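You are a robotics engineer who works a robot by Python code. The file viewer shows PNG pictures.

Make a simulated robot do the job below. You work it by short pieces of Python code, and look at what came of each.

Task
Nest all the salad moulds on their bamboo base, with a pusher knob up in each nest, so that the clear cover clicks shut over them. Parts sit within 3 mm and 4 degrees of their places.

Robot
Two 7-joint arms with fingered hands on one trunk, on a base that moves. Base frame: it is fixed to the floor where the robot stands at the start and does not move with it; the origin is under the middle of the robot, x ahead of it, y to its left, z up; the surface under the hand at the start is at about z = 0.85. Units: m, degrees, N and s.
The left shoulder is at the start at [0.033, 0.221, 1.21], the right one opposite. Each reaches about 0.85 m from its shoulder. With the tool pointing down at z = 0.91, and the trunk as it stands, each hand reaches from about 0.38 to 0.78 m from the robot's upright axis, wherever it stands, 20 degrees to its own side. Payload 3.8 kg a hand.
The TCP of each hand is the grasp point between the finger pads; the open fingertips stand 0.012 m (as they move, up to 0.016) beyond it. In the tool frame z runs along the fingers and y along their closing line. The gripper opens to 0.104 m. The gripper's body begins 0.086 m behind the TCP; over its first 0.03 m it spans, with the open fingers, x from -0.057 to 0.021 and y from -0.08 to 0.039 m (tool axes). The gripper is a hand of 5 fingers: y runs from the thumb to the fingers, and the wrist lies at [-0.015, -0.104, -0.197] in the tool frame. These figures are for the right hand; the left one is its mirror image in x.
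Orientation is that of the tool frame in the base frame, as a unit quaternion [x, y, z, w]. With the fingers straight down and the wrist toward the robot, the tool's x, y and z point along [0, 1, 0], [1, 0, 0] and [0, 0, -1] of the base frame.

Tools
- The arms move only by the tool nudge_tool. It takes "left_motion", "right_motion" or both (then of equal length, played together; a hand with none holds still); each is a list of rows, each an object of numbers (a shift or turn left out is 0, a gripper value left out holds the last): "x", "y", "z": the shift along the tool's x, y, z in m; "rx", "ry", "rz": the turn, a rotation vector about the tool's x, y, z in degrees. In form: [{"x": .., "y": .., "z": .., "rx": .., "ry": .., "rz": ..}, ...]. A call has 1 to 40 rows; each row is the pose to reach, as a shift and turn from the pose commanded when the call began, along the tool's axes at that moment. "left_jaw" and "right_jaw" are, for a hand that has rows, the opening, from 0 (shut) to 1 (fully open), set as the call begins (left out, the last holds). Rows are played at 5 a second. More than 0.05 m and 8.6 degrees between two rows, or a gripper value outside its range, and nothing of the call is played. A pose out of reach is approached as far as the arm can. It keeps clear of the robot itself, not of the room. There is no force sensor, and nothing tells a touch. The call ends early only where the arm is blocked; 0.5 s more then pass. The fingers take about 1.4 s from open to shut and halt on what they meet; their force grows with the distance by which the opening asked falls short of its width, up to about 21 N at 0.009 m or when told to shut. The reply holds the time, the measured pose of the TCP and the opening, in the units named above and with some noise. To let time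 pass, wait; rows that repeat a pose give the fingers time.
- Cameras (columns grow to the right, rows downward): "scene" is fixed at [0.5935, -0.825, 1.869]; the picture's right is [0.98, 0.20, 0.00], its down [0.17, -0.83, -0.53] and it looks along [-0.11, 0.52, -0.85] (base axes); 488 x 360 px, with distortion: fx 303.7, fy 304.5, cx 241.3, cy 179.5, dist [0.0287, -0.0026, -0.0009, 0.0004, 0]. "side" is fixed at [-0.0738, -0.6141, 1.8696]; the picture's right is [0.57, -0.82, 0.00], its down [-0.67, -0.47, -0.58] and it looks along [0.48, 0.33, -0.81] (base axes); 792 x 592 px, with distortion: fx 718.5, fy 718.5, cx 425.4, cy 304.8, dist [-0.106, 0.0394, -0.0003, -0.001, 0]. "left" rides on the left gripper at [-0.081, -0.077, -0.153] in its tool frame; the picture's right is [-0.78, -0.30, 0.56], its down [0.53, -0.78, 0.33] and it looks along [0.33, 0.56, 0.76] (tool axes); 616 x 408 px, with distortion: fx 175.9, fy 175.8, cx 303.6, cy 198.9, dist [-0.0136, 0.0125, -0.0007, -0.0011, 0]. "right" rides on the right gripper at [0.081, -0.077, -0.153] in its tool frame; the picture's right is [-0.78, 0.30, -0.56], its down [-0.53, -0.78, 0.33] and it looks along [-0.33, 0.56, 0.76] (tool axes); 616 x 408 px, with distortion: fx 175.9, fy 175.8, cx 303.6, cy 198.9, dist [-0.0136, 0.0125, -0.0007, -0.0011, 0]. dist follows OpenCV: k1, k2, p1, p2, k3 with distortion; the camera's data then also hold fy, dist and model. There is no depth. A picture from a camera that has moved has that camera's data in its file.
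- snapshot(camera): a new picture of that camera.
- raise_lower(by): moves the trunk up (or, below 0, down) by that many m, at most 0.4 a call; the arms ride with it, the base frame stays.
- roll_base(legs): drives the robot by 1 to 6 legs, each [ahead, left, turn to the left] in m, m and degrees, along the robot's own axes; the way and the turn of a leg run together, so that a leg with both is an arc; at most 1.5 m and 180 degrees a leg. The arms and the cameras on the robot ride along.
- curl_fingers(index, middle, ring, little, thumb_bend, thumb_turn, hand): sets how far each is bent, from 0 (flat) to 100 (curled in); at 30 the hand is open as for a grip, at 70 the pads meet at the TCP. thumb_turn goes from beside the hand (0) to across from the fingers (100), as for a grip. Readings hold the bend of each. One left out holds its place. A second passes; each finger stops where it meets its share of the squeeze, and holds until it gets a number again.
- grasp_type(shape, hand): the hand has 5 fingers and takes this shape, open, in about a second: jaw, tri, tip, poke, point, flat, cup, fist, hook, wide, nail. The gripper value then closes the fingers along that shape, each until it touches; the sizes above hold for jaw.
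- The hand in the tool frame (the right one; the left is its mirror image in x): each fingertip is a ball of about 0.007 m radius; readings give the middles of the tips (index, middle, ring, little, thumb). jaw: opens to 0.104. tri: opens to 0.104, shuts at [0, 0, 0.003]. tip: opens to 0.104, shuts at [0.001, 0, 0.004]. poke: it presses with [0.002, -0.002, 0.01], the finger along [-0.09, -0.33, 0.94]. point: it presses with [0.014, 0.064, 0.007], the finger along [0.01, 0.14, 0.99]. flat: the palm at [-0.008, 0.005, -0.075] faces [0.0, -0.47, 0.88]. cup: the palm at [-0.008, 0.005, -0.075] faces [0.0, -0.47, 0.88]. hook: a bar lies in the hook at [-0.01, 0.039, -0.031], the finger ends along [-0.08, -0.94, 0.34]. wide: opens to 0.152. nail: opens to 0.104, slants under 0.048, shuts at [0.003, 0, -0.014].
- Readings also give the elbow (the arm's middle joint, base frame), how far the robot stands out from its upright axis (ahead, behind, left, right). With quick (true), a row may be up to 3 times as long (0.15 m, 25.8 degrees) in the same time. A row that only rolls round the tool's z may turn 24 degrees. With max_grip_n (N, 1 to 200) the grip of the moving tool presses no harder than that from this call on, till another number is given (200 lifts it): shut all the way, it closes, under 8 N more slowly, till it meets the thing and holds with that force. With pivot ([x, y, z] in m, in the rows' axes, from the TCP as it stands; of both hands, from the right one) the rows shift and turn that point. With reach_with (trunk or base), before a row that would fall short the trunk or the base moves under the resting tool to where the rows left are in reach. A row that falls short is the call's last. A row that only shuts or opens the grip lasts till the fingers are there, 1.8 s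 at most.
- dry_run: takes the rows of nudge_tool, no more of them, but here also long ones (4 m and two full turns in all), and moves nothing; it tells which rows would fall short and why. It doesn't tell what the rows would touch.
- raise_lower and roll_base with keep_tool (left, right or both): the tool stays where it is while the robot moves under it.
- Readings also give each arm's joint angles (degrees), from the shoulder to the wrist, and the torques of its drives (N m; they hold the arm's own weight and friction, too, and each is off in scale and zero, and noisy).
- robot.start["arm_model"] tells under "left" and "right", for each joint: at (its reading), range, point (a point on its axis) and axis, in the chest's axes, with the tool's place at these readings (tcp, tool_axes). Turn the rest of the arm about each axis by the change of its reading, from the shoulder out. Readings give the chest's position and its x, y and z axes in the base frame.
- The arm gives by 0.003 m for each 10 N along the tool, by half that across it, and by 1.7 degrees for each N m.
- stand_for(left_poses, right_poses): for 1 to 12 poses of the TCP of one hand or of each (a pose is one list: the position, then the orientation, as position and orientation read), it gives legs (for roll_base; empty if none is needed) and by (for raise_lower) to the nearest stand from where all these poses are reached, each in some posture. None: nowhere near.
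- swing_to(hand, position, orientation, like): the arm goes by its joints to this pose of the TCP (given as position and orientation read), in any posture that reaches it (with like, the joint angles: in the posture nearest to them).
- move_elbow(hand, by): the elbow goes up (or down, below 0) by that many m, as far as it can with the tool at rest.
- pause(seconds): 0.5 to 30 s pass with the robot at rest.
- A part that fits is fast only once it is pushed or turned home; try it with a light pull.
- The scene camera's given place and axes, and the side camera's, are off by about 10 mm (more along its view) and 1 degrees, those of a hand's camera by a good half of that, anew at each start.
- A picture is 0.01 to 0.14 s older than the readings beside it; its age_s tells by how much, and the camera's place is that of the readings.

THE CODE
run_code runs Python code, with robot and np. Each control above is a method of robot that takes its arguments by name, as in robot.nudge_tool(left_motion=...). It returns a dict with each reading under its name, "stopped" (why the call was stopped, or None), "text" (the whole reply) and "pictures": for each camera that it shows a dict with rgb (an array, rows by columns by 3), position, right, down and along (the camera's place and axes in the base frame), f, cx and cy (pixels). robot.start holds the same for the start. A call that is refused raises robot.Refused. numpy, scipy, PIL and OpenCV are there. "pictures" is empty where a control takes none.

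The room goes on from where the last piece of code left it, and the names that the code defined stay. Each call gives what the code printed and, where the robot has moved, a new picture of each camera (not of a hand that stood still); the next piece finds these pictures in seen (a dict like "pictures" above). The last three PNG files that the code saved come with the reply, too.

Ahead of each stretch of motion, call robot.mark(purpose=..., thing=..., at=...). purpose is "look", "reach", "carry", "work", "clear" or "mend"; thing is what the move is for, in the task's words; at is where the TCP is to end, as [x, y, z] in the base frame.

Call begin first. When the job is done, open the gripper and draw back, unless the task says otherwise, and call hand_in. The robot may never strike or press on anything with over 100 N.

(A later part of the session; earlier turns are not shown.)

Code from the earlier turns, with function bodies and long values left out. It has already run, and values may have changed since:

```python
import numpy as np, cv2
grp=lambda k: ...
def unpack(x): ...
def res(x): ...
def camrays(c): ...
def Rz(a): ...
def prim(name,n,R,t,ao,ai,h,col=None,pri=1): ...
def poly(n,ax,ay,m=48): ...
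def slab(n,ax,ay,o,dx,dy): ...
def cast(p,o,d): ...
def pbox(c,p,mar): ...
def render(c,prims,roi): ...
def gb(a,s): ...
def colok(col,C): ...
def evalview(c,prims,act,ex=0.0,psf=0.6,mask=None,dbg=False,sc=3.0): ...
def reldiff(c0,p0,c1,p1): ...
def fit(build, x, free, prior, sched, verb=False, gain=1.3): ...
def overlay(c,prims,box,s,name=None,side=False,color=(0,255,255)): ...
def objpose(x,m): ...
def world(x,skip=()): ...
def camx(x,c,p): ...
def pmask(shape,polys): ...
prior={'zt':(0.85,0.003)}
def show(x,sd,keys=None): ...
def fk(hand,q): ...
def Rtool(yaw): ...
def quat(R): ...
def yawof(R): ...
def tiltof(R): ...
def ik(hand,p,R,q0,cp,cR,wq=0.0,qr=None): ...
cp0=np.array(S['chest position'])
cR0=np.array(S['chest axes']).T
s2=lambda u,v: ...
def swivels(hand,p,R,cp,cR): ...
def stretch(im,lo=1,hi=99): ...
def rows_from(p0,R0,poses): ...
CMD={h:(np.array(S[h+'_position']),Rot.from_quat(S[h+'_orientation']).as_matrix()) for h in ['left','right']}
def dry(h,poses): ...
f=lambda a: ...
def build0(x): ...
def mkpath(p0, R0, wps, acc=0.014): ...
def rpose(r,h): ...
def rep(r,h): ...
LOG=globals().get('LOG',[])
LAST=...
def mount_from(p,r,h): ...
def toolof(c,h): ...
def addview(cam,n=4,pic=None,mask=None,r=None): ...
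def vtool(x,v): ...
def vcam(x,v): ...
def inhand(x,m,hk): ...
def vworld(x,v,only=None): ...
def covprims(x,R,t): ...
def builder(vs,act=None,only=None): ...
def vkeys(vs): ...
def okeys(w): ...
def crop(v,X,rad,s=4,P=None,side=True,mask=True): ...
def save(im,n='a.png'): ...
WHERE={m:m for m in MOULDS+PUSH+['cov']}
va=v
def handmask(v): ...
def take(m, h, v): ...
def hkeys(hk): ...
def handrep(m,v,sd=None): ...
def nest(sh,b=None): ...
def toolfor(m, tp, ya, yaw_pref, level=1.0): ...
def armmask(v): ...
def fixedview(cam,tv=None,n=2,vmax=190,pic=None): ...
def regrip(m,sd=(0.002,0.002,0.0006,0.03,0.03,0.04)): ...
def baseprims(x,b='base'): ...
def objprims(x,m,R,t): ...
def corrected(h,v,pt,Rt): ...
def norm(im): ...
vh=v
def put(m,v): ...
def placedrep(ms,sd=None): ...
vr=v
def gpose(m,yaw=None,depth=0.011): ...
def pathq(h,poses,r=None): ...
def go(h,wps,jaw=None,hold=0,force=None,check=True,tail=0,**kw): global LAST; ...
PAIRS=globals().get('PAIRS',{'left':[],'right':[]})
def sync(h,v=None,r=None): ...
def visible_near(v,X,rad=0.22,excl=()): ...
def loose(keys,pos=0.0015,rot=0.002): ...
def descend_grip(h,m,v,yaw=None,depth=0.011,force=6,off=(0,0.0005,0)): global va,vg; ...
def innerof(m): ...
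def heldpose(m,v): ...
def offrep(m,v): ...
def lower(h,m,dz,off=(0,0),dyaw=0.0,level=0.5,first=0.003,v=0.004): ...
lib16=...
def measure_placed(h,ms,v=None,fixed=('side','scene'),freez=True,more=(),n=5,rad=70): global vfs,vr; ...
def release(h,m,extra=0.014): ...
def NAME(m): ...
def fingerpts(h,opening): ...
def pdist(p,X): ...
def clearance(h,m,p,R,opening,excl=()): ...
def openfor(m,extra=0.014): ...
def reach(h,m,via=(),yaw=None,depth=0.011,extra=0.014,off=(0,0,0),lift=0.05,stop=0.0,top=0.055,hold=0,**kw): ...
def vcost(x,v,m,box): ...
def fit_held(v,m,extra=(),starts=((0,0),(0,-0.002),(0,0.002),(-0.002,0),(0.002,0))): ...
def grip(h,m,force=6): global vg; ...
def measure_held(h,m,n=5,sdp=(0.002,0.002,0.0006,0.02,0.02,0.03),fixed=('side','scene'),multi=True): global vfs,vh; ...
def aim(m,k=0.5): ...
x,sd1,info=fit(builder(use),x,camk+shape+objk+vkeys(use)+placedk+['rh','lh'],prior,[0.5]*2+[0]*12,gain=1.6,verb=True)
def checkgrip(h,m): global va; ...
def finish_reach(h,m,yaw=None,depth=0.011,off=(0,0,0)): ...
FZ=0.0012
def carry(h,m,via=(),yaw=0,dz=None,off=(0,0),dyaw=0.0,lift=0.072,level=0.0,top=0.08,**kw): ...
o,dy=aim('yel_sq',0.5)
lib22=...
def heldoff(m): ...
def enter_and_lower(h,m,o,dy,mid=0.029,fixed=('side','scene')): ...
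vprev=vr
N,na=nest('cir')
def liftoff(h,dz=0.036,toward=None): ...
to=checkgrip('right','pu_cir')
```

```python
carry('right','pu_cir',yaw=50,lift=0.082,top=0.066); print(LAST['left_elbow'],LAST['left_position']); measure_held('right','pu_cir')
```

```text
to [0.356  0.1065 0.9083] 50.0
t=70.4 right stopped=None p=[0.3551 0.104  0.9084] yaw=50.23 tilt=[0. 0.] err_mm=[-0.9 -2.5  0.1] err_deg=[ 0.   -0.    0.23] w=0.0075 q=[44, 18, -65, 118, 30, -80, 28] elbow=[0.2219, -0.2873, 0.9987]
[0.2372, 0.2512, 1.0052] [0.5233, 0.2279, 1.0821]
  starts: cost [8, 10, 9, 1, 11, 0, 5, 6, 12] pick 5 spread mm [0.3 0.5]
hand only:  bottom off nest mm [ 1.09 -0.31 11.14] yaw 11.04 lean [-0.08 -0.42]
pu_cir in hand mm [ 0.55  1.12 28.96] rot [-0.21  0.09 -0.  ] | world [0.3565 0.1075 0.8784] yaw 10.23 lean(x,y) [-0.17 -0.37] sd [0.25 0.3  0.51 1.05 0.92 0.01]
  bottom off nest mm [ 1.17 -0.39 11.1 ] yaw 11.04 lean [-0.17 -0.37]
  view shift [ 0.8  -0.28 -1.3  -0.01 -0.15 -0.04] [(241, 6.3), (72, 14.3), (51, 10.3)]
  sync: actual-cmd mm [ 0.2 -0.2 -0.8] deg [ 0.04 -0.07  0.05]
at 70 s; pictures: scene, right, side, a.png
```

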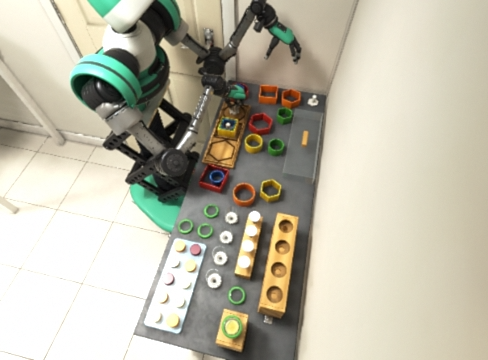

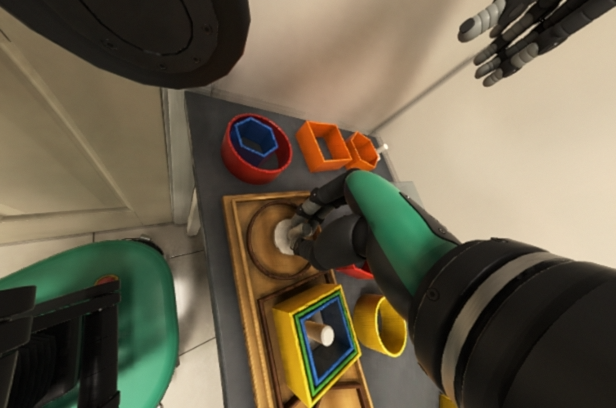

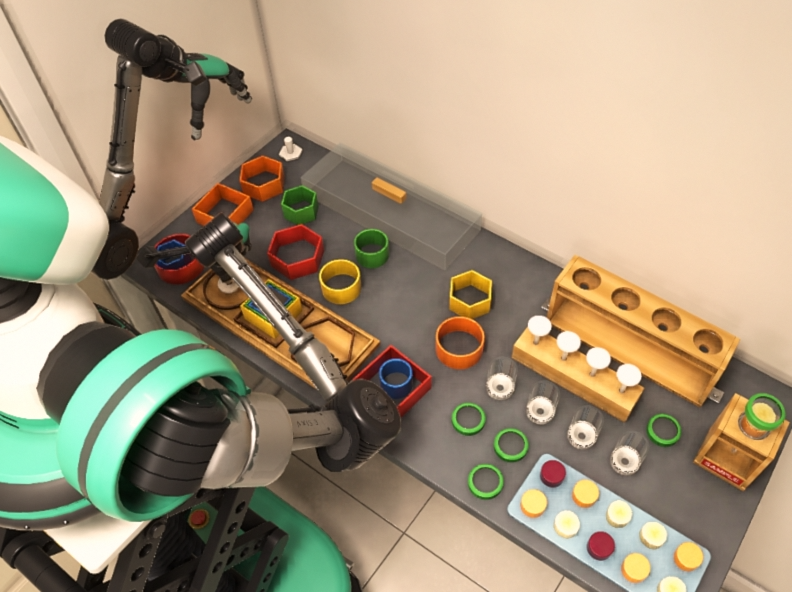

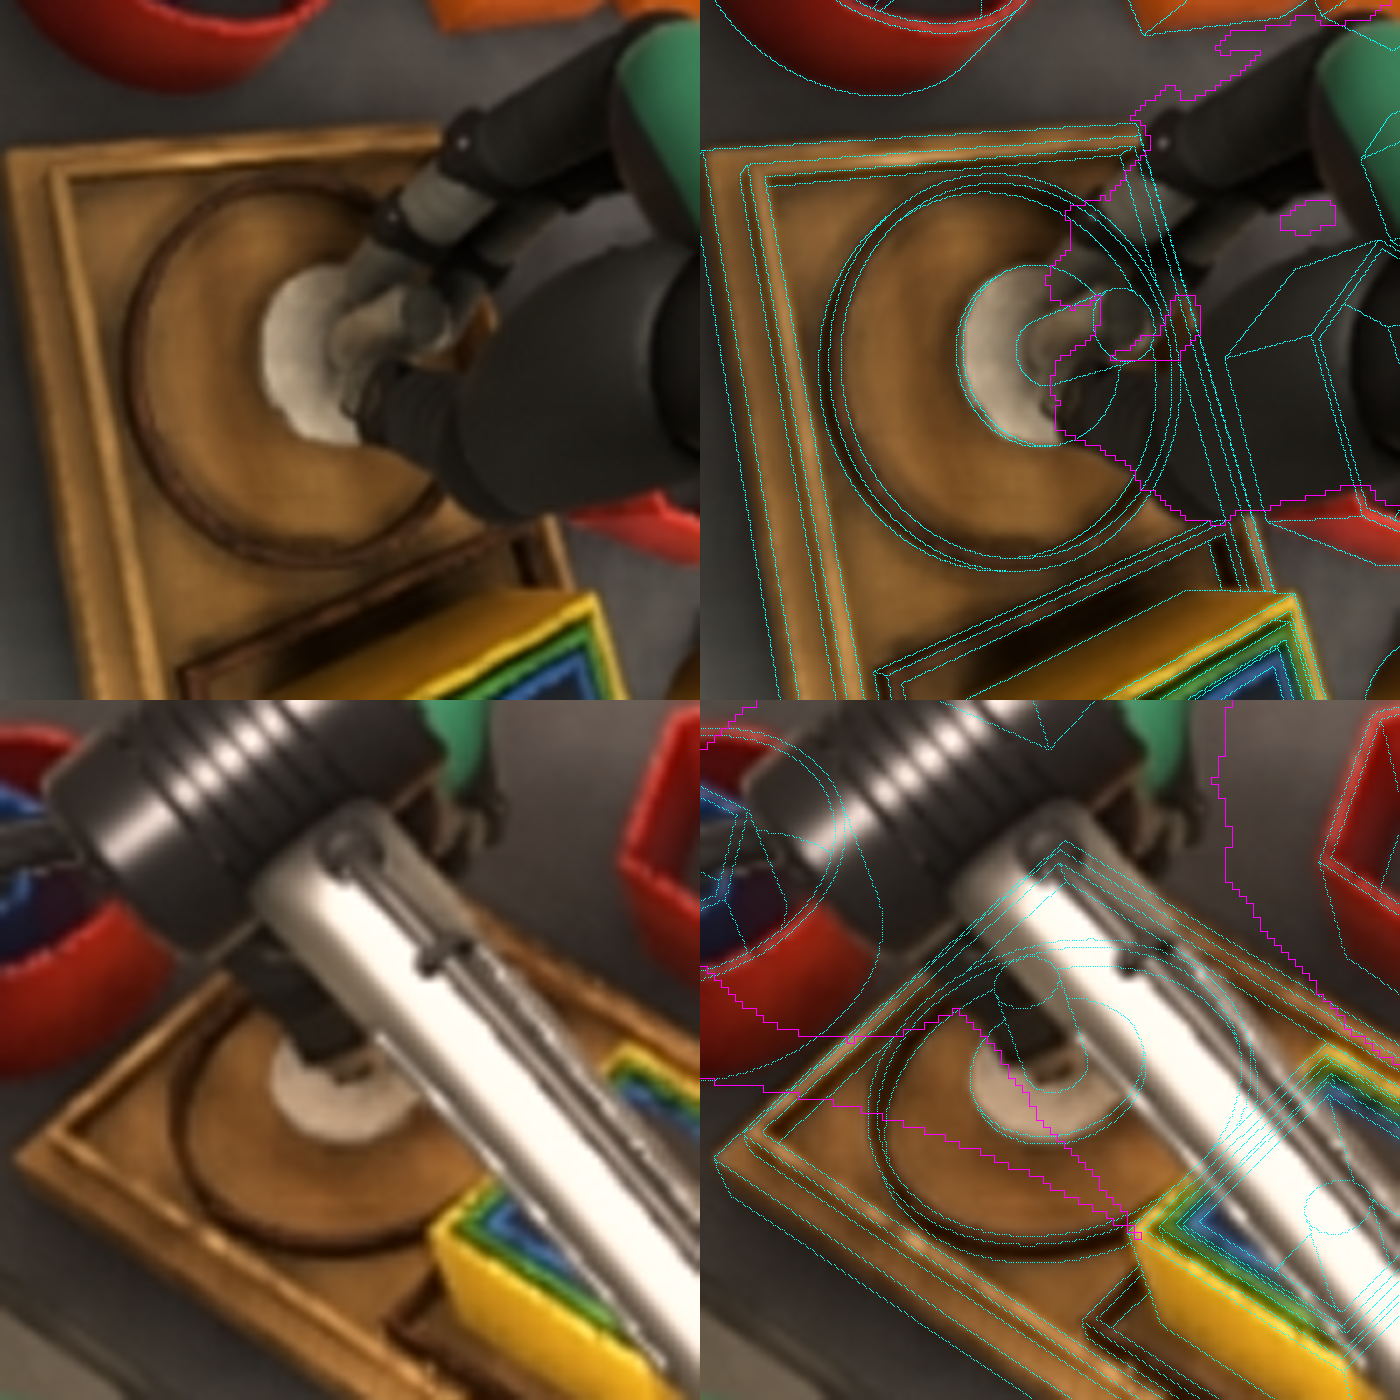

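```python
lower('right','pu_cir',0.0002,level=0.0,first=0.004,v=0.003)
measure_held('right','pu_cir',sdp=(0.001,0.001,0.0006,0.02,0.02,0.01),multi=False)
d=heldoff('pu_cir')
if np.hypot(*d[:2])<0.0011 and d[2]<0.0015:
    release('right','pu_cir'); measure_placed('right',['pu_cir']); sync('right',vr); vprev=vr
```

```text
move mm [ -1.17   0.39 -10.9 ] deg [-0. -0. -0.]
t=71.7 right stopped=None p=[0.3531 0.1058 0.8971] yaw=50.12 tilt=[0.04 0.11] err_mm=[-1.7 -1.1 -0.1] err_deg=[0.04 0.11 0.11] w=0.0075 q=[43, 18, -66, 117, 28, -78, 28] elbow=[0.2219, -0.2913, 0.996]
hand only:  bottom off nest mm [-0.59  0.75  0.13] yaw 11.05 lean [-0.07 -0.38]
pu_cir in hand mm [ 0.75  1.28 28.81] rot [-0.09  0.23  0.  ] | world [0.3547 0.1088 0.8675] yaw 10.24 lean(x,y) [ 0.   -0.42] sd [0.26 0.3  0.51 1.09 1.03 0.01]
  bottom off nest mm [-0.65  0.82  0.2 ] yaw 11.06 lean [ 0.   -0.42]
  view shift [ 1.11  1.44 -0.66  0.09 -0.16  0.04] [(201, 6.3), (46, 13.4), (88, 11.5)]
  sync: actual-cmd mm [-0.3  0.3 -0.8] deg [ 0.08 -0.07  0.05]
t=73.6 right stopped=None p=[0.3533 0.1059 0.8968] yaw=50.12 tilt=[0.04 0.11] err_mm=[-1.4 -1.  -0.3] err_deg=[0.03 0.13 0.1 ] w=0.0344 q=[43, 18, -66, 117, 28, -78, 28] elbow=[0.2219, -0.2913, 0.996]
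  pu_cir off mm (-1.46, -0.07) z 2.51 yaw 0.00 sd [0.38 0.21 0.77]
   [[(343, 2.0)], [(61, 31.8)], [(61, 11.4)]]
  sync: actual-cmd mm [-0.8 -1.3  0.1] deg [0.34 0.12 0.17]
at 74 s; pictures: scene, right, side, a.png, b.png
```

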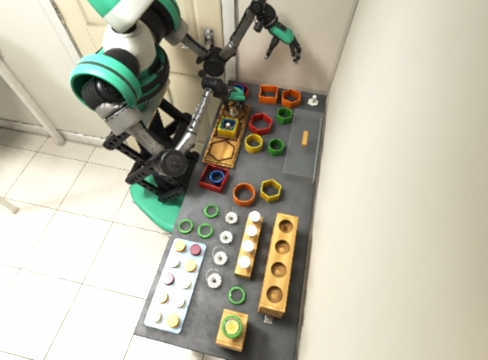

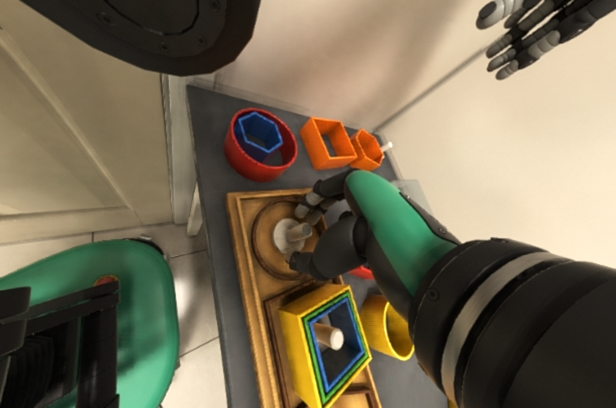

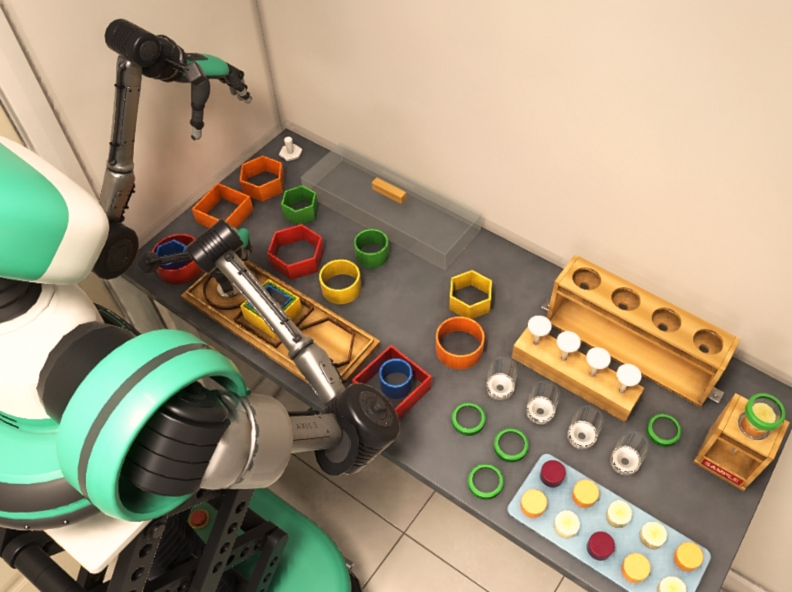

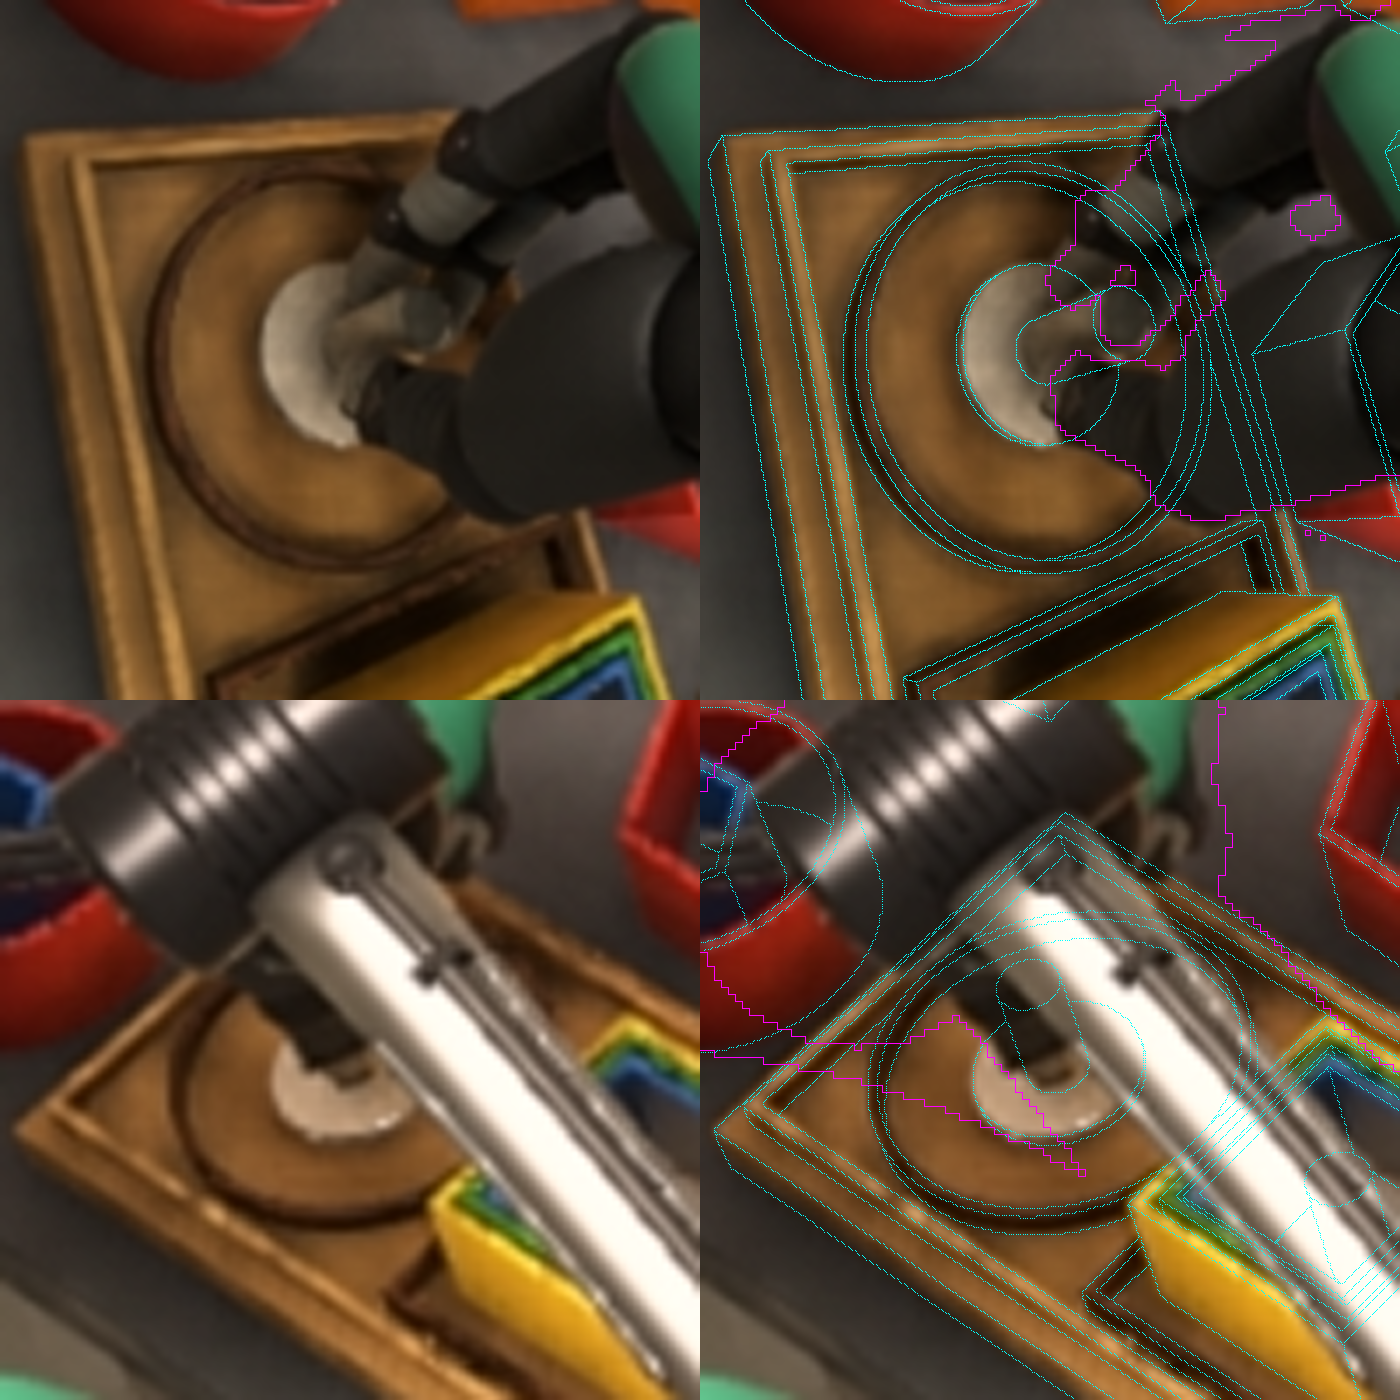

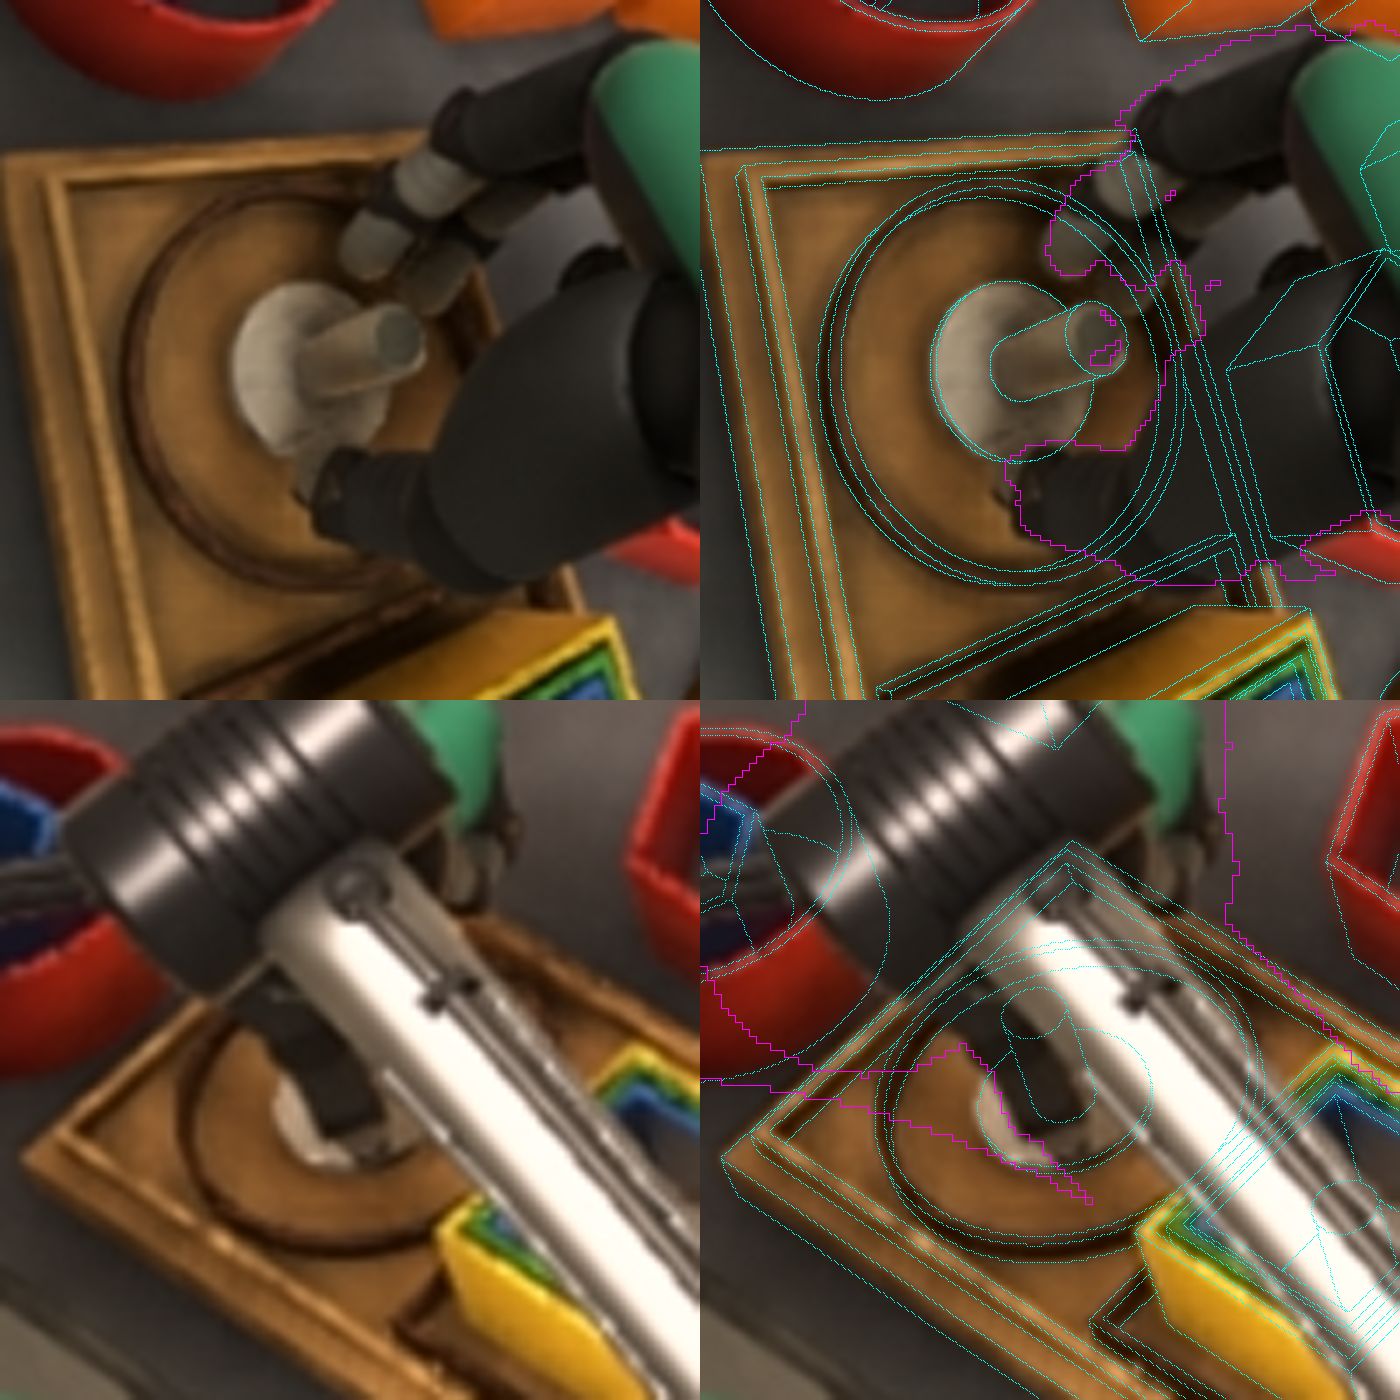

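```python
lib16=lib16.replace("    pr={**prior,**loose(keys)}\n","    pr={**prior,**loose(keys)}\n    if h: x.update(fit(builder([vr]),x,keys,pr,[3,3,2,2,1.2,1.2,0.6,0.6],gain=1.5)[0])\n"); open('lib16.py','w').write(lib16); exec(lib16)
PAIRS['right'].pop()
park=np.array([0.38,-0.45,0.99]); robot.mark(purpose='clear',thing='round pusher',at=park.tolist())
p,R=CMD['right']
go('right',[(p+[0,0,0.055],R,0.022,0.02),(np.array([0.44,-0.18,0.97]),Rtool(25),0.045,0.1),(park,Rtool(0),0.045,0)])
for k in vkeys([vprev]): x[k]=0.0
x.update(fit(builder([vprev]),x,vkeys([vprev]),{**prior,**loose(vkeys([vprev]))},[3,3,2,2,1.2,1.2,0.6,0.6,0,0,0],gain=1.5)[0])
measure_placed(None,['pu_cir'],more=[vprev],freez=0.0005)
vL=addview('left',6); 
def swivel(h,r):
    cp=np.array(r['chest position']); cR=np.array(r['chest axes']).T; _,_,pj,_=fk(h,r[h+'_joint angles']); pj=pj@cR.T+cp
    s,e,w=pj[1],pj[3],pj[5]; u=(w-s)/np.linalg.norm(w-s); d=np.array([0,0,-1.]); d-=u*(d@u); d/=np.linalg.norm(d); o=np.cross(u,d); ee=e-s-u*((e-s)@u)
    return round(float(np.degrees(np.arctan2(ee@o,ee@d))),1),round(float(np.linalg.norm(ee)),3)
for r in LOG: print(r['time'],r['right_position'],swivel('right',r),end=' | ')
print(swivel('left',LAST))
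```

```text
t=77.6 right stopped=None p=[ 0.3798 -0.4504  0.9925] yaw=0.16 tilt=[-0.16 -0.16] err_mm=[-0.2 -0.4  2.5] err_deg=[-0.16 -0.16  0.16] w=0.0344 q=[31, 123, -50, 124, 95, -23, 17] elbow=[-0.015, -0.4729, 1.3447]
  pu_cir off mm (-1.26, 1.48) z 1.40 yaw 0.00 sd [0.15 0.18 0.27]
   [[(185, 4.5)], [(135, 5.3)], [(272, 1.9)]]
7.7 [0.5701, -0.3333, 0.9619] (-44.3, 0.186) | 9.4 [0.5706, -0.3309, 0.882] (-45.5, 0.176) | 11.1 [0.5707, -0.331, 0.8822] (-45.4, 0.177) | 14.8 [0.356, 0.0042, 0.9099] (-33.5, 0.268) | 15.8 [0.3552, 0.0036, 0.8976] (-33.8, 0.268) | 16.7 [0.3527, 0.0024, 0.8982] (-33.7, 0.269) | 18.6 [0.3534, 0.0039, 0.8969] (-33.6, 0.268) | 20.3 [0.3685, -0.1164, 0.963] (-42.5, 0.282) | 24.2 [0.4396, -0.707, 0.931] (-51.1, 0.113) | 25.5 [0.4435, -0.7102, 0.882] (-48.6, 0.094) | 27.0 [0.4438, -0.7104, 0.8817] (-48.5, 0.094) | 32.3 [0.356, 0.0023, 0.908] (-35.6, 0.265) | 33.1 [0.3545, 0.0029, 0.8983] (-36.5, 0.265) | 34.6 [0.3545, 0.0029, 0.8984] (-36.4, 0.265) | 37.4 [0.4744, -0.1972, 0.8813] (-53.6, 0.252) | 38.7 [0.4747, -0.1972, 0.8814] (-53.6, 0.252) | 41.5 [0.356, 0.0005, 0.941] (-37.6, 0.269) | 42.8 [0.3572, 0.0032, 0.9263] (-38.2, 0.267) | 44.3 [0.3567, 0.0017, 0.8984] (-38.1, 0.265) | 45.8 [0.3566, 0.0018, 0.8985] (-38.1, 0.265) | 49.8 [0.5708, -0.1433, 0.9094] (-48.6, 0.127) | 51.1 [0.5655, -0.1413, 0.8839] (-48.7, 0.126) | 52.2 [0.5655, -0.1416, 0.884] (-48.7, 0.126) | 55.4 [0.3528, 0.0047, 0.9444] (-50.8, 0.252) | 56.9 [0.3541, 0.0032, 0.9303] (-51.0, 0.252) | 58.4 [0.3518, 0.0029, 0.9015] (-51.0, 0.249) | 59.9 [0.3518, 0.0028, 0.9018] (-51.0, 0.249) | 60.9 [0.3523, 0.0035, 0.9387] (-51.0, 0.253) | 64.3 [0.6693, -0.2585, 0.8795] (-45.6, 0.096) | 65.8 [0.6692, -0.2585, 0.8799] (-45.7, 0.096) | 70.4 [0.3551, 0.104, 0.9084] (-45.0, 0.249) | 71.7 [0.3531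, 0.1058, 0.8971] (-44.8, 0.248) | 73.6 [0.3533, 0.1059, 0.8968] (-44.8, 0.248) | 77.6 [0.3798, -0.4504, 0.9925] (-124.1, 0.258) | (4.6, 0.241)
at 78 s; pictures: scene, right, side, b.png
```

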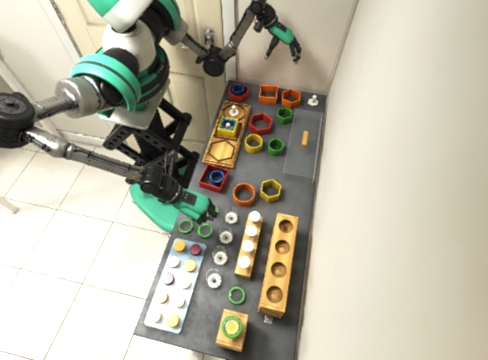

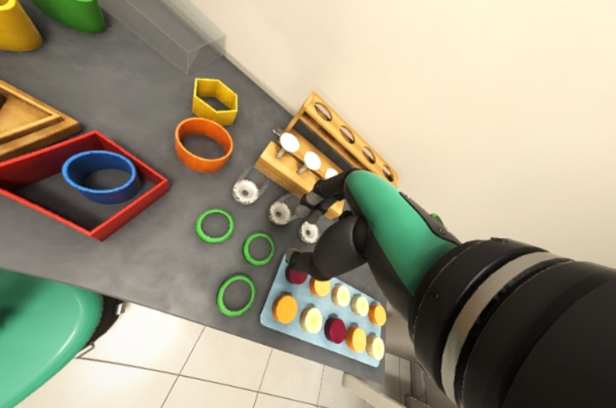

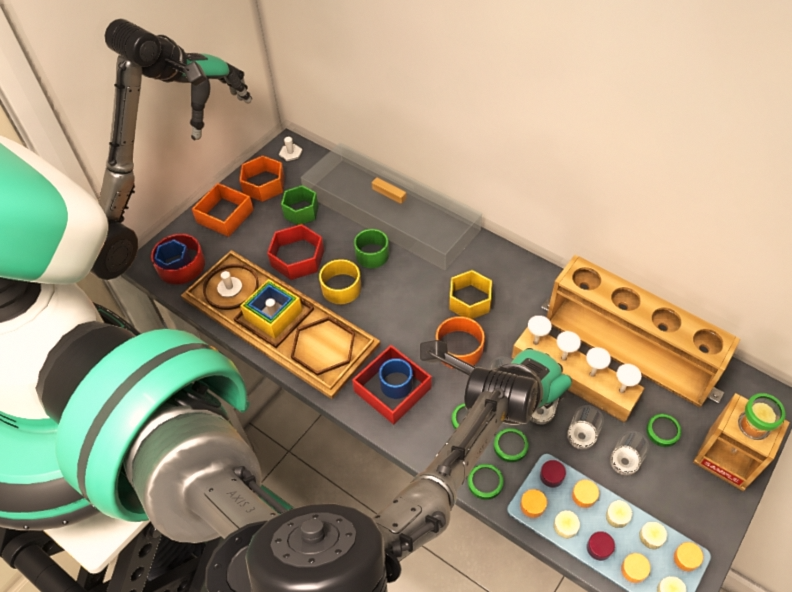

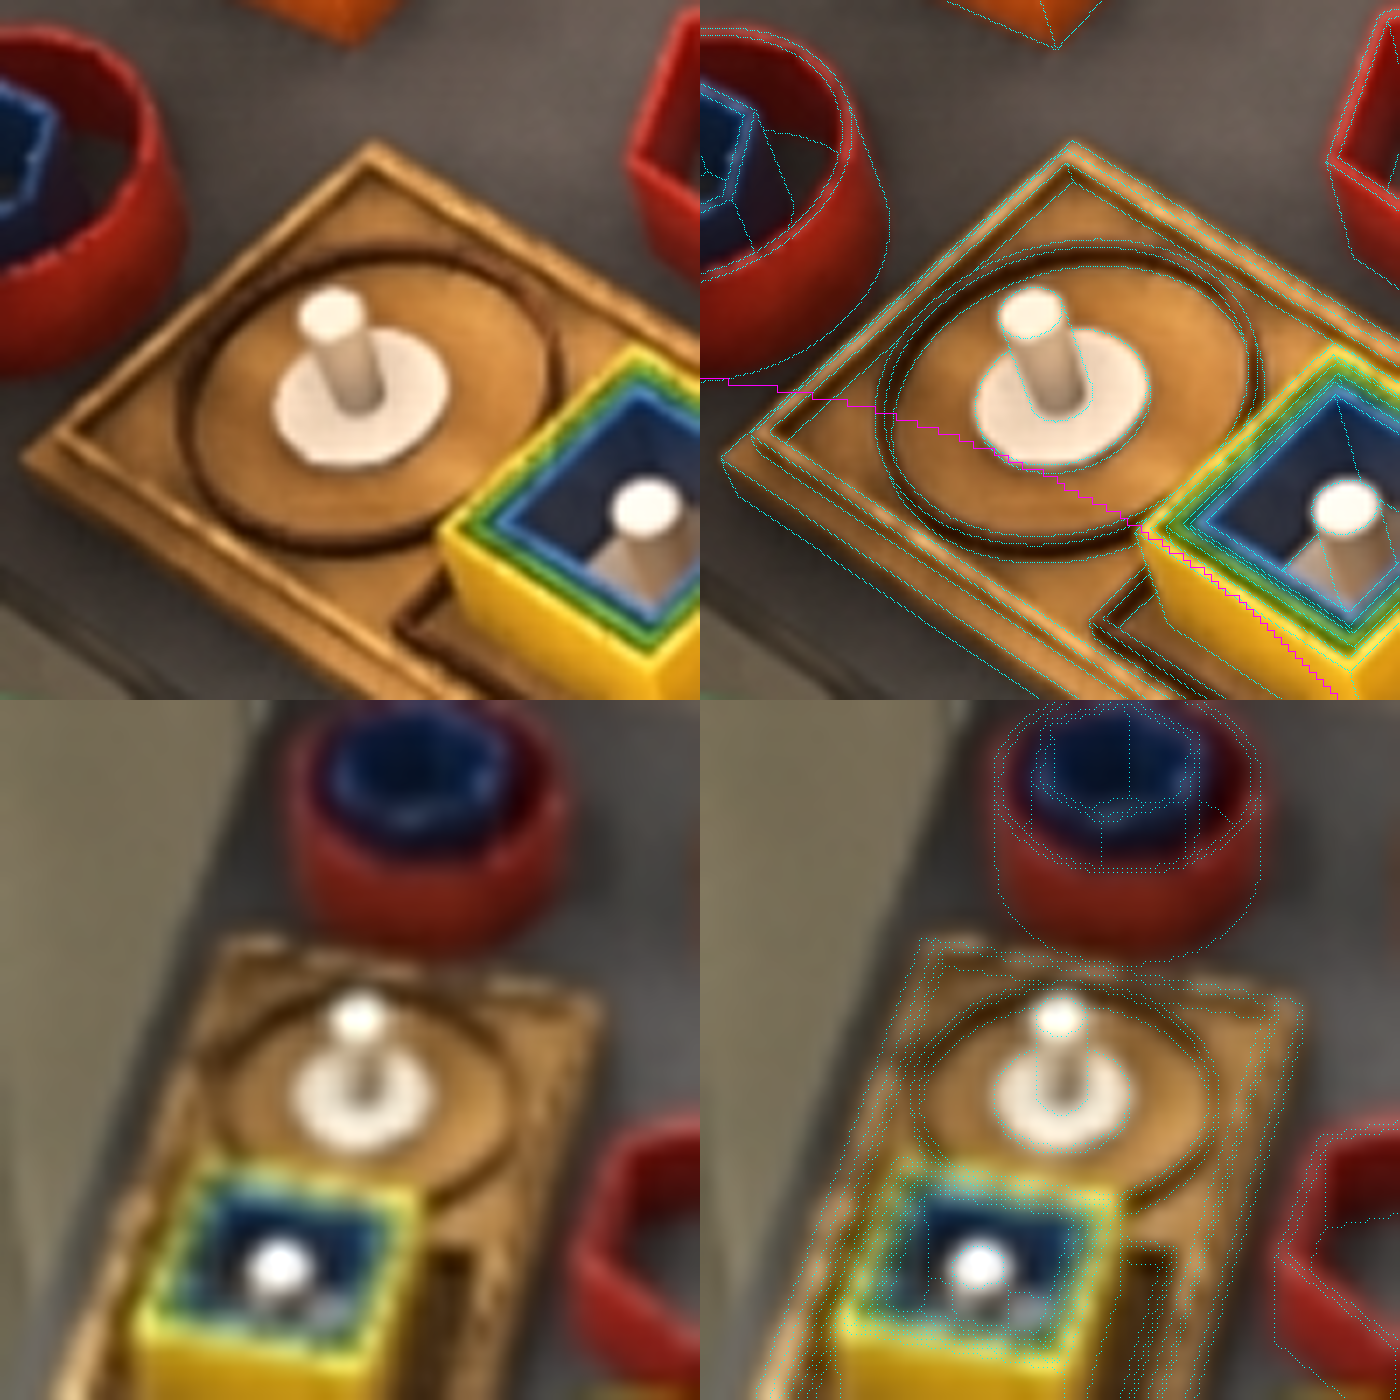

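```python
vL['act']=None
x.update(fit(builder([vL]),x,vkeys([vL]),prior,[2,1,0.5,0,0,0],gain=1.5)[0]); print([round(x[k]*1000,2) for k in vkeys([vL])])
w=WHERE['pu_cir']; vL['act']=['pu_cir']
for nm,vs in (('left',[vL]),('side',[vfs[0]]),('scene',[vfs[1]]),('right',[vprev]),('all',[vL,vprev]+vfs)):
    for v_ in vs: v_['act']=['pu_cir']
    y=dict(x); y[w+'.z']=FZ; y,sd,info=fit(builder(vs),y,okeys(w),prior,[0.7,0.7,0,0,0,0,0],gain=1.5); xo=x; x=y; print(nm,end=''); placedrep(['pu_cir'],sd); x=xo if nm!='all' else y
save(crop(vL,nest('cir')[0],90,4))
cpS=cp0+[0.03,-0.24,0]
for yw in (10,25): print(swivels('left',(0.691,0.261,0.882),Rtool(yw),cpS,cR0))
print(x['pu_hex.x'],x['pu_hex.y'],np.degrees(x['pu_hex.a']))
for yw in (0,10,25,35): print(yw,clearance('left','pu_hex',*gpose('pu_hex',yw),openfor('pu_hex')))
```

```text
[np.float64(-0.12), np.float64(0.42), np.float64(-0.24), np.float64(-1.33), np.float64(-0.23), np.float64(-0.15)]
left  pu_cir off mm (-1.70, 1.18) z 1.20 yaw 0.00 sd [0.04 0.04]
side  pu_cir off mm (-1.22, 1.70) z 1.20 yaw 0.00 sd [0.15 0.16]
scene  pu_cir off mm (-1.08, 2.30) z 1.20 yaw 0.00 sd [0.51 0.64]
right  pu_cir off mm (-1.29, 1.28) z 1.20 yaw 0.00 sd [0.18 0.19]
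all  pu_cir off mm (-1.67, 1.21) z 1.20 yaw 0.00 sd [0.03 0.04]
[([60, 20, 25, 37, 4, -61, -24], [0.3, 0.09, 1.08]), ([59, 35, -17, 37, 40, -55, -10], [0.28, 0.14, 1.09])]
[([68, 5, 61, 43, -38, -55, -20], [0.33, 0.03, 1.1]), ([56, 20, 16, 43, 0, -61, -1], [0.29, 0.09, 1.06]), ([57, 35, -20, 43, 29, -57, 14], [0.27, 0.14, 1.08])]
0.6929389760039206 0.2643375696388529 -8.201157742761053
0 [(22.3, 'ora_hex'), (86.4, 'cover'), (113.7, 'gre_hex')]
10 [(22.0, 'ora_hex'), (86.2, 'cover'), (109.0, 'gre_hex')]
25 [(23.4, 'ora_hex'), (78.0, 'cover'), (103.2, 'gre_hex')]
35 [(25.6, 'ora_hex'), (73.1, 'cover'), (100.5, 'gre_hex')]
at 78 s; pictures: a.png
```

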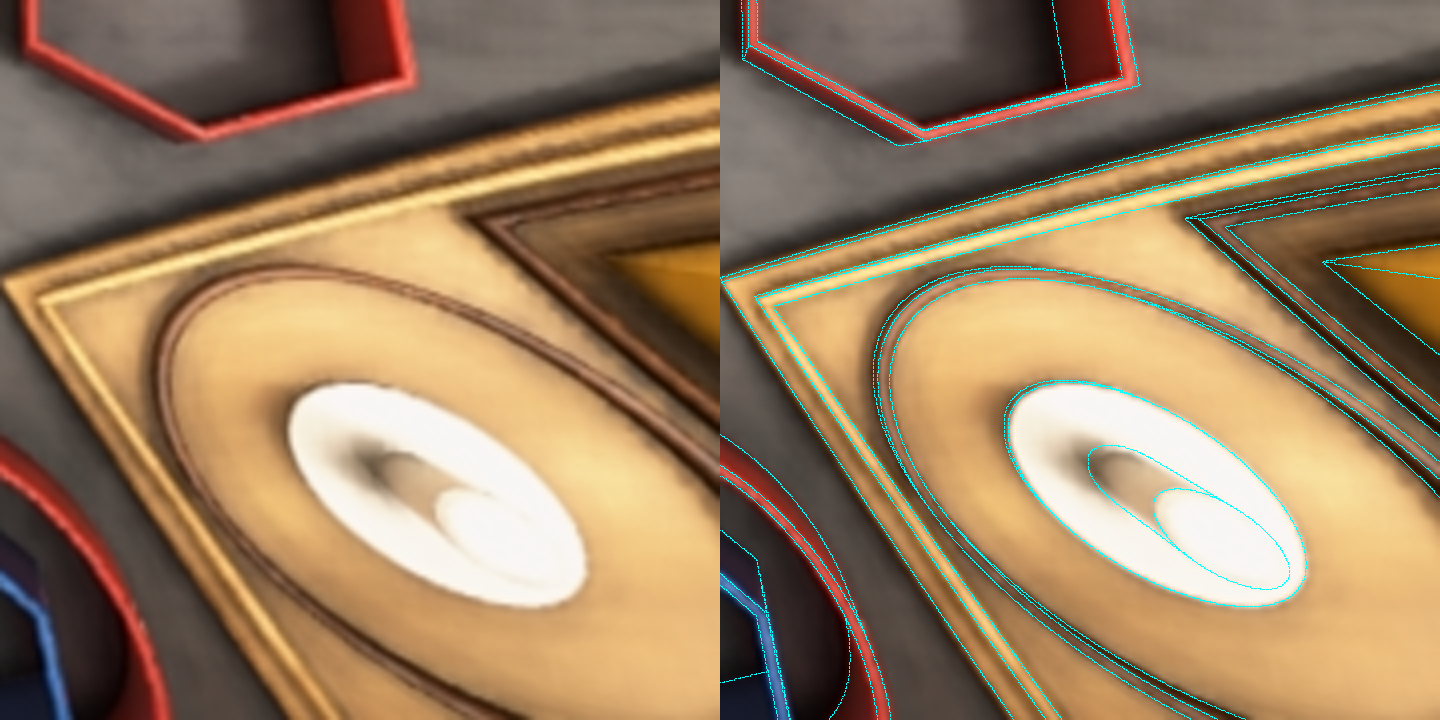

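```python
robot.mark(purpose='reach',thing='hexagonal pusher',at=[0.693,0.264,0.88])
r=robot.roll_base(legs=[[0.03,-0.24,0.0]]); LAST=r
print(r['text'])
r=robot.grasp_type(shape='tri',hand='left'); LAST=r
for h in ('left','right'): CMD[h]=rpose(r,h); PAIRS[h]=[]
vL=addview('left',6); vL['act']=None
y,sd,info=fit(builder([vL]),x,vkeys([vL]),{**prior,**loose(vkeys([vL]),0.003,0.004)},[3,3,3,3,2,2,2,1.2,1.2,0.6,0,0,0],gain=1.5); x.update(y); show(x,sd); print(info)
save(overlay(vcam(x,vL),vworld(x,vL),(200,0,616,408),3))
```

```text
time: 79.7
left_position: [0.5526, -0.0091, 1.0806]
left_orientation: [0.706, 0.708, -0.001, -0.001]
left_width: 0.1034
left_shape: jaw
left_bend: [30.0, 30.0, 30.0, 30.0, 30.0, 97.0]
left_fingertips: [[-0.0058, 0.0582, 0.0033], [0.0103, 0.0589, 0.004], [0.0277, 0.0601, 0.0002], [0.043, 0.057, -0.0187], [0.0003, -0.0591, 0.002]]
left_joint angles: [43.3, 6.1, 0.3, 113.1, 6.7, -114.9, 2.4]
left_joint torques: [12.83, 1.42, 0.47, 4.9, 0.0, 0.44, 0.03]
left_elbow: [0.2676, 0.014, 1.0055]
right_position: [0.4116, -0.6876, 0.9932]
right_orientation: [0.705, 0.709, -0.001, 0.003]
right_width: 0.0344
right_shape: tri
right_bend: [56.0, 57.0, 95.0, 96.0, 57.0, 100.0]
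right_fingertips: [[0.0082, 0.025, 0.0041], [-0.0101, 0.0254, 0.0038], [-0.0245, -0.0069, -0.0549], [-0.0374, -0.0091, -0.0616], [-0.0001, -0.026, 0.0032]]
right_joint angles: [31.1, 123.4, -49.5, 124.0, 95.1, -23.2, 17.1]
right_joint torques: [3.37, 10.48, 5.57, -2.38, -0.12, 0.7, 0.08]
right_elbow: [0.0173, -0.7135, 1.3472]
trunk travel left (down, up): [-0.286, 0.17]
robot x, y, heading: [0.0293, -0.241, 0.0]
stands out: [0.599, 0.346, 0.35, 0.54]
chest position: [0.0229, -0.2369, 1.2145]
chest axes: [[0.997, 0.002, -0.0777], [-0.0022, 1.0, -0.0018], [0.0777, 0.0019, 0.997]]
v86_0=-0.5(0.1); v86_1=0.0(0.1); v86_2=-0.4(0.1); v86_3=-0.01d(0.02); v86_4=0.04d(0.03); v86_5=-0.02d(0.01)
[{'base': (2318, 3.3), 'lip': (3918, 3.3), 'rib_sq': (1976, 3.6), 'rib_cir': (1316, 3.7), 'rib_hex': (2447, 3.9), 'red_hex': (1833, 5.0), 'gre_hex': (182, 13.9), 'gre_cir': (1163, 3.1), 'yel_cir': (1388, 3.6), 'ora_hex': (735, 7.4), 'ora_sq': (1318, 4.0), 'red_cir': (616, 2.5), 'yel_sq': (1125, 5.4), 'gre_sq': (789, 6.7), 'yel_hex': (2358, 2.8), 'ora_cir': (659, 2.4), 'red_sq': (230, 1.4), 'blu_sq': (642, 5.9), 'pu_sq': (82, 2.8), 'pu_sqK': (84, 4.1), 'pu_cir': (174, 3.4), 'pu_cirK': (69, 7.9), 'handle': (536, 1.8)}]
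at 81 s; pictures: scene, right, left, side, a.png
```

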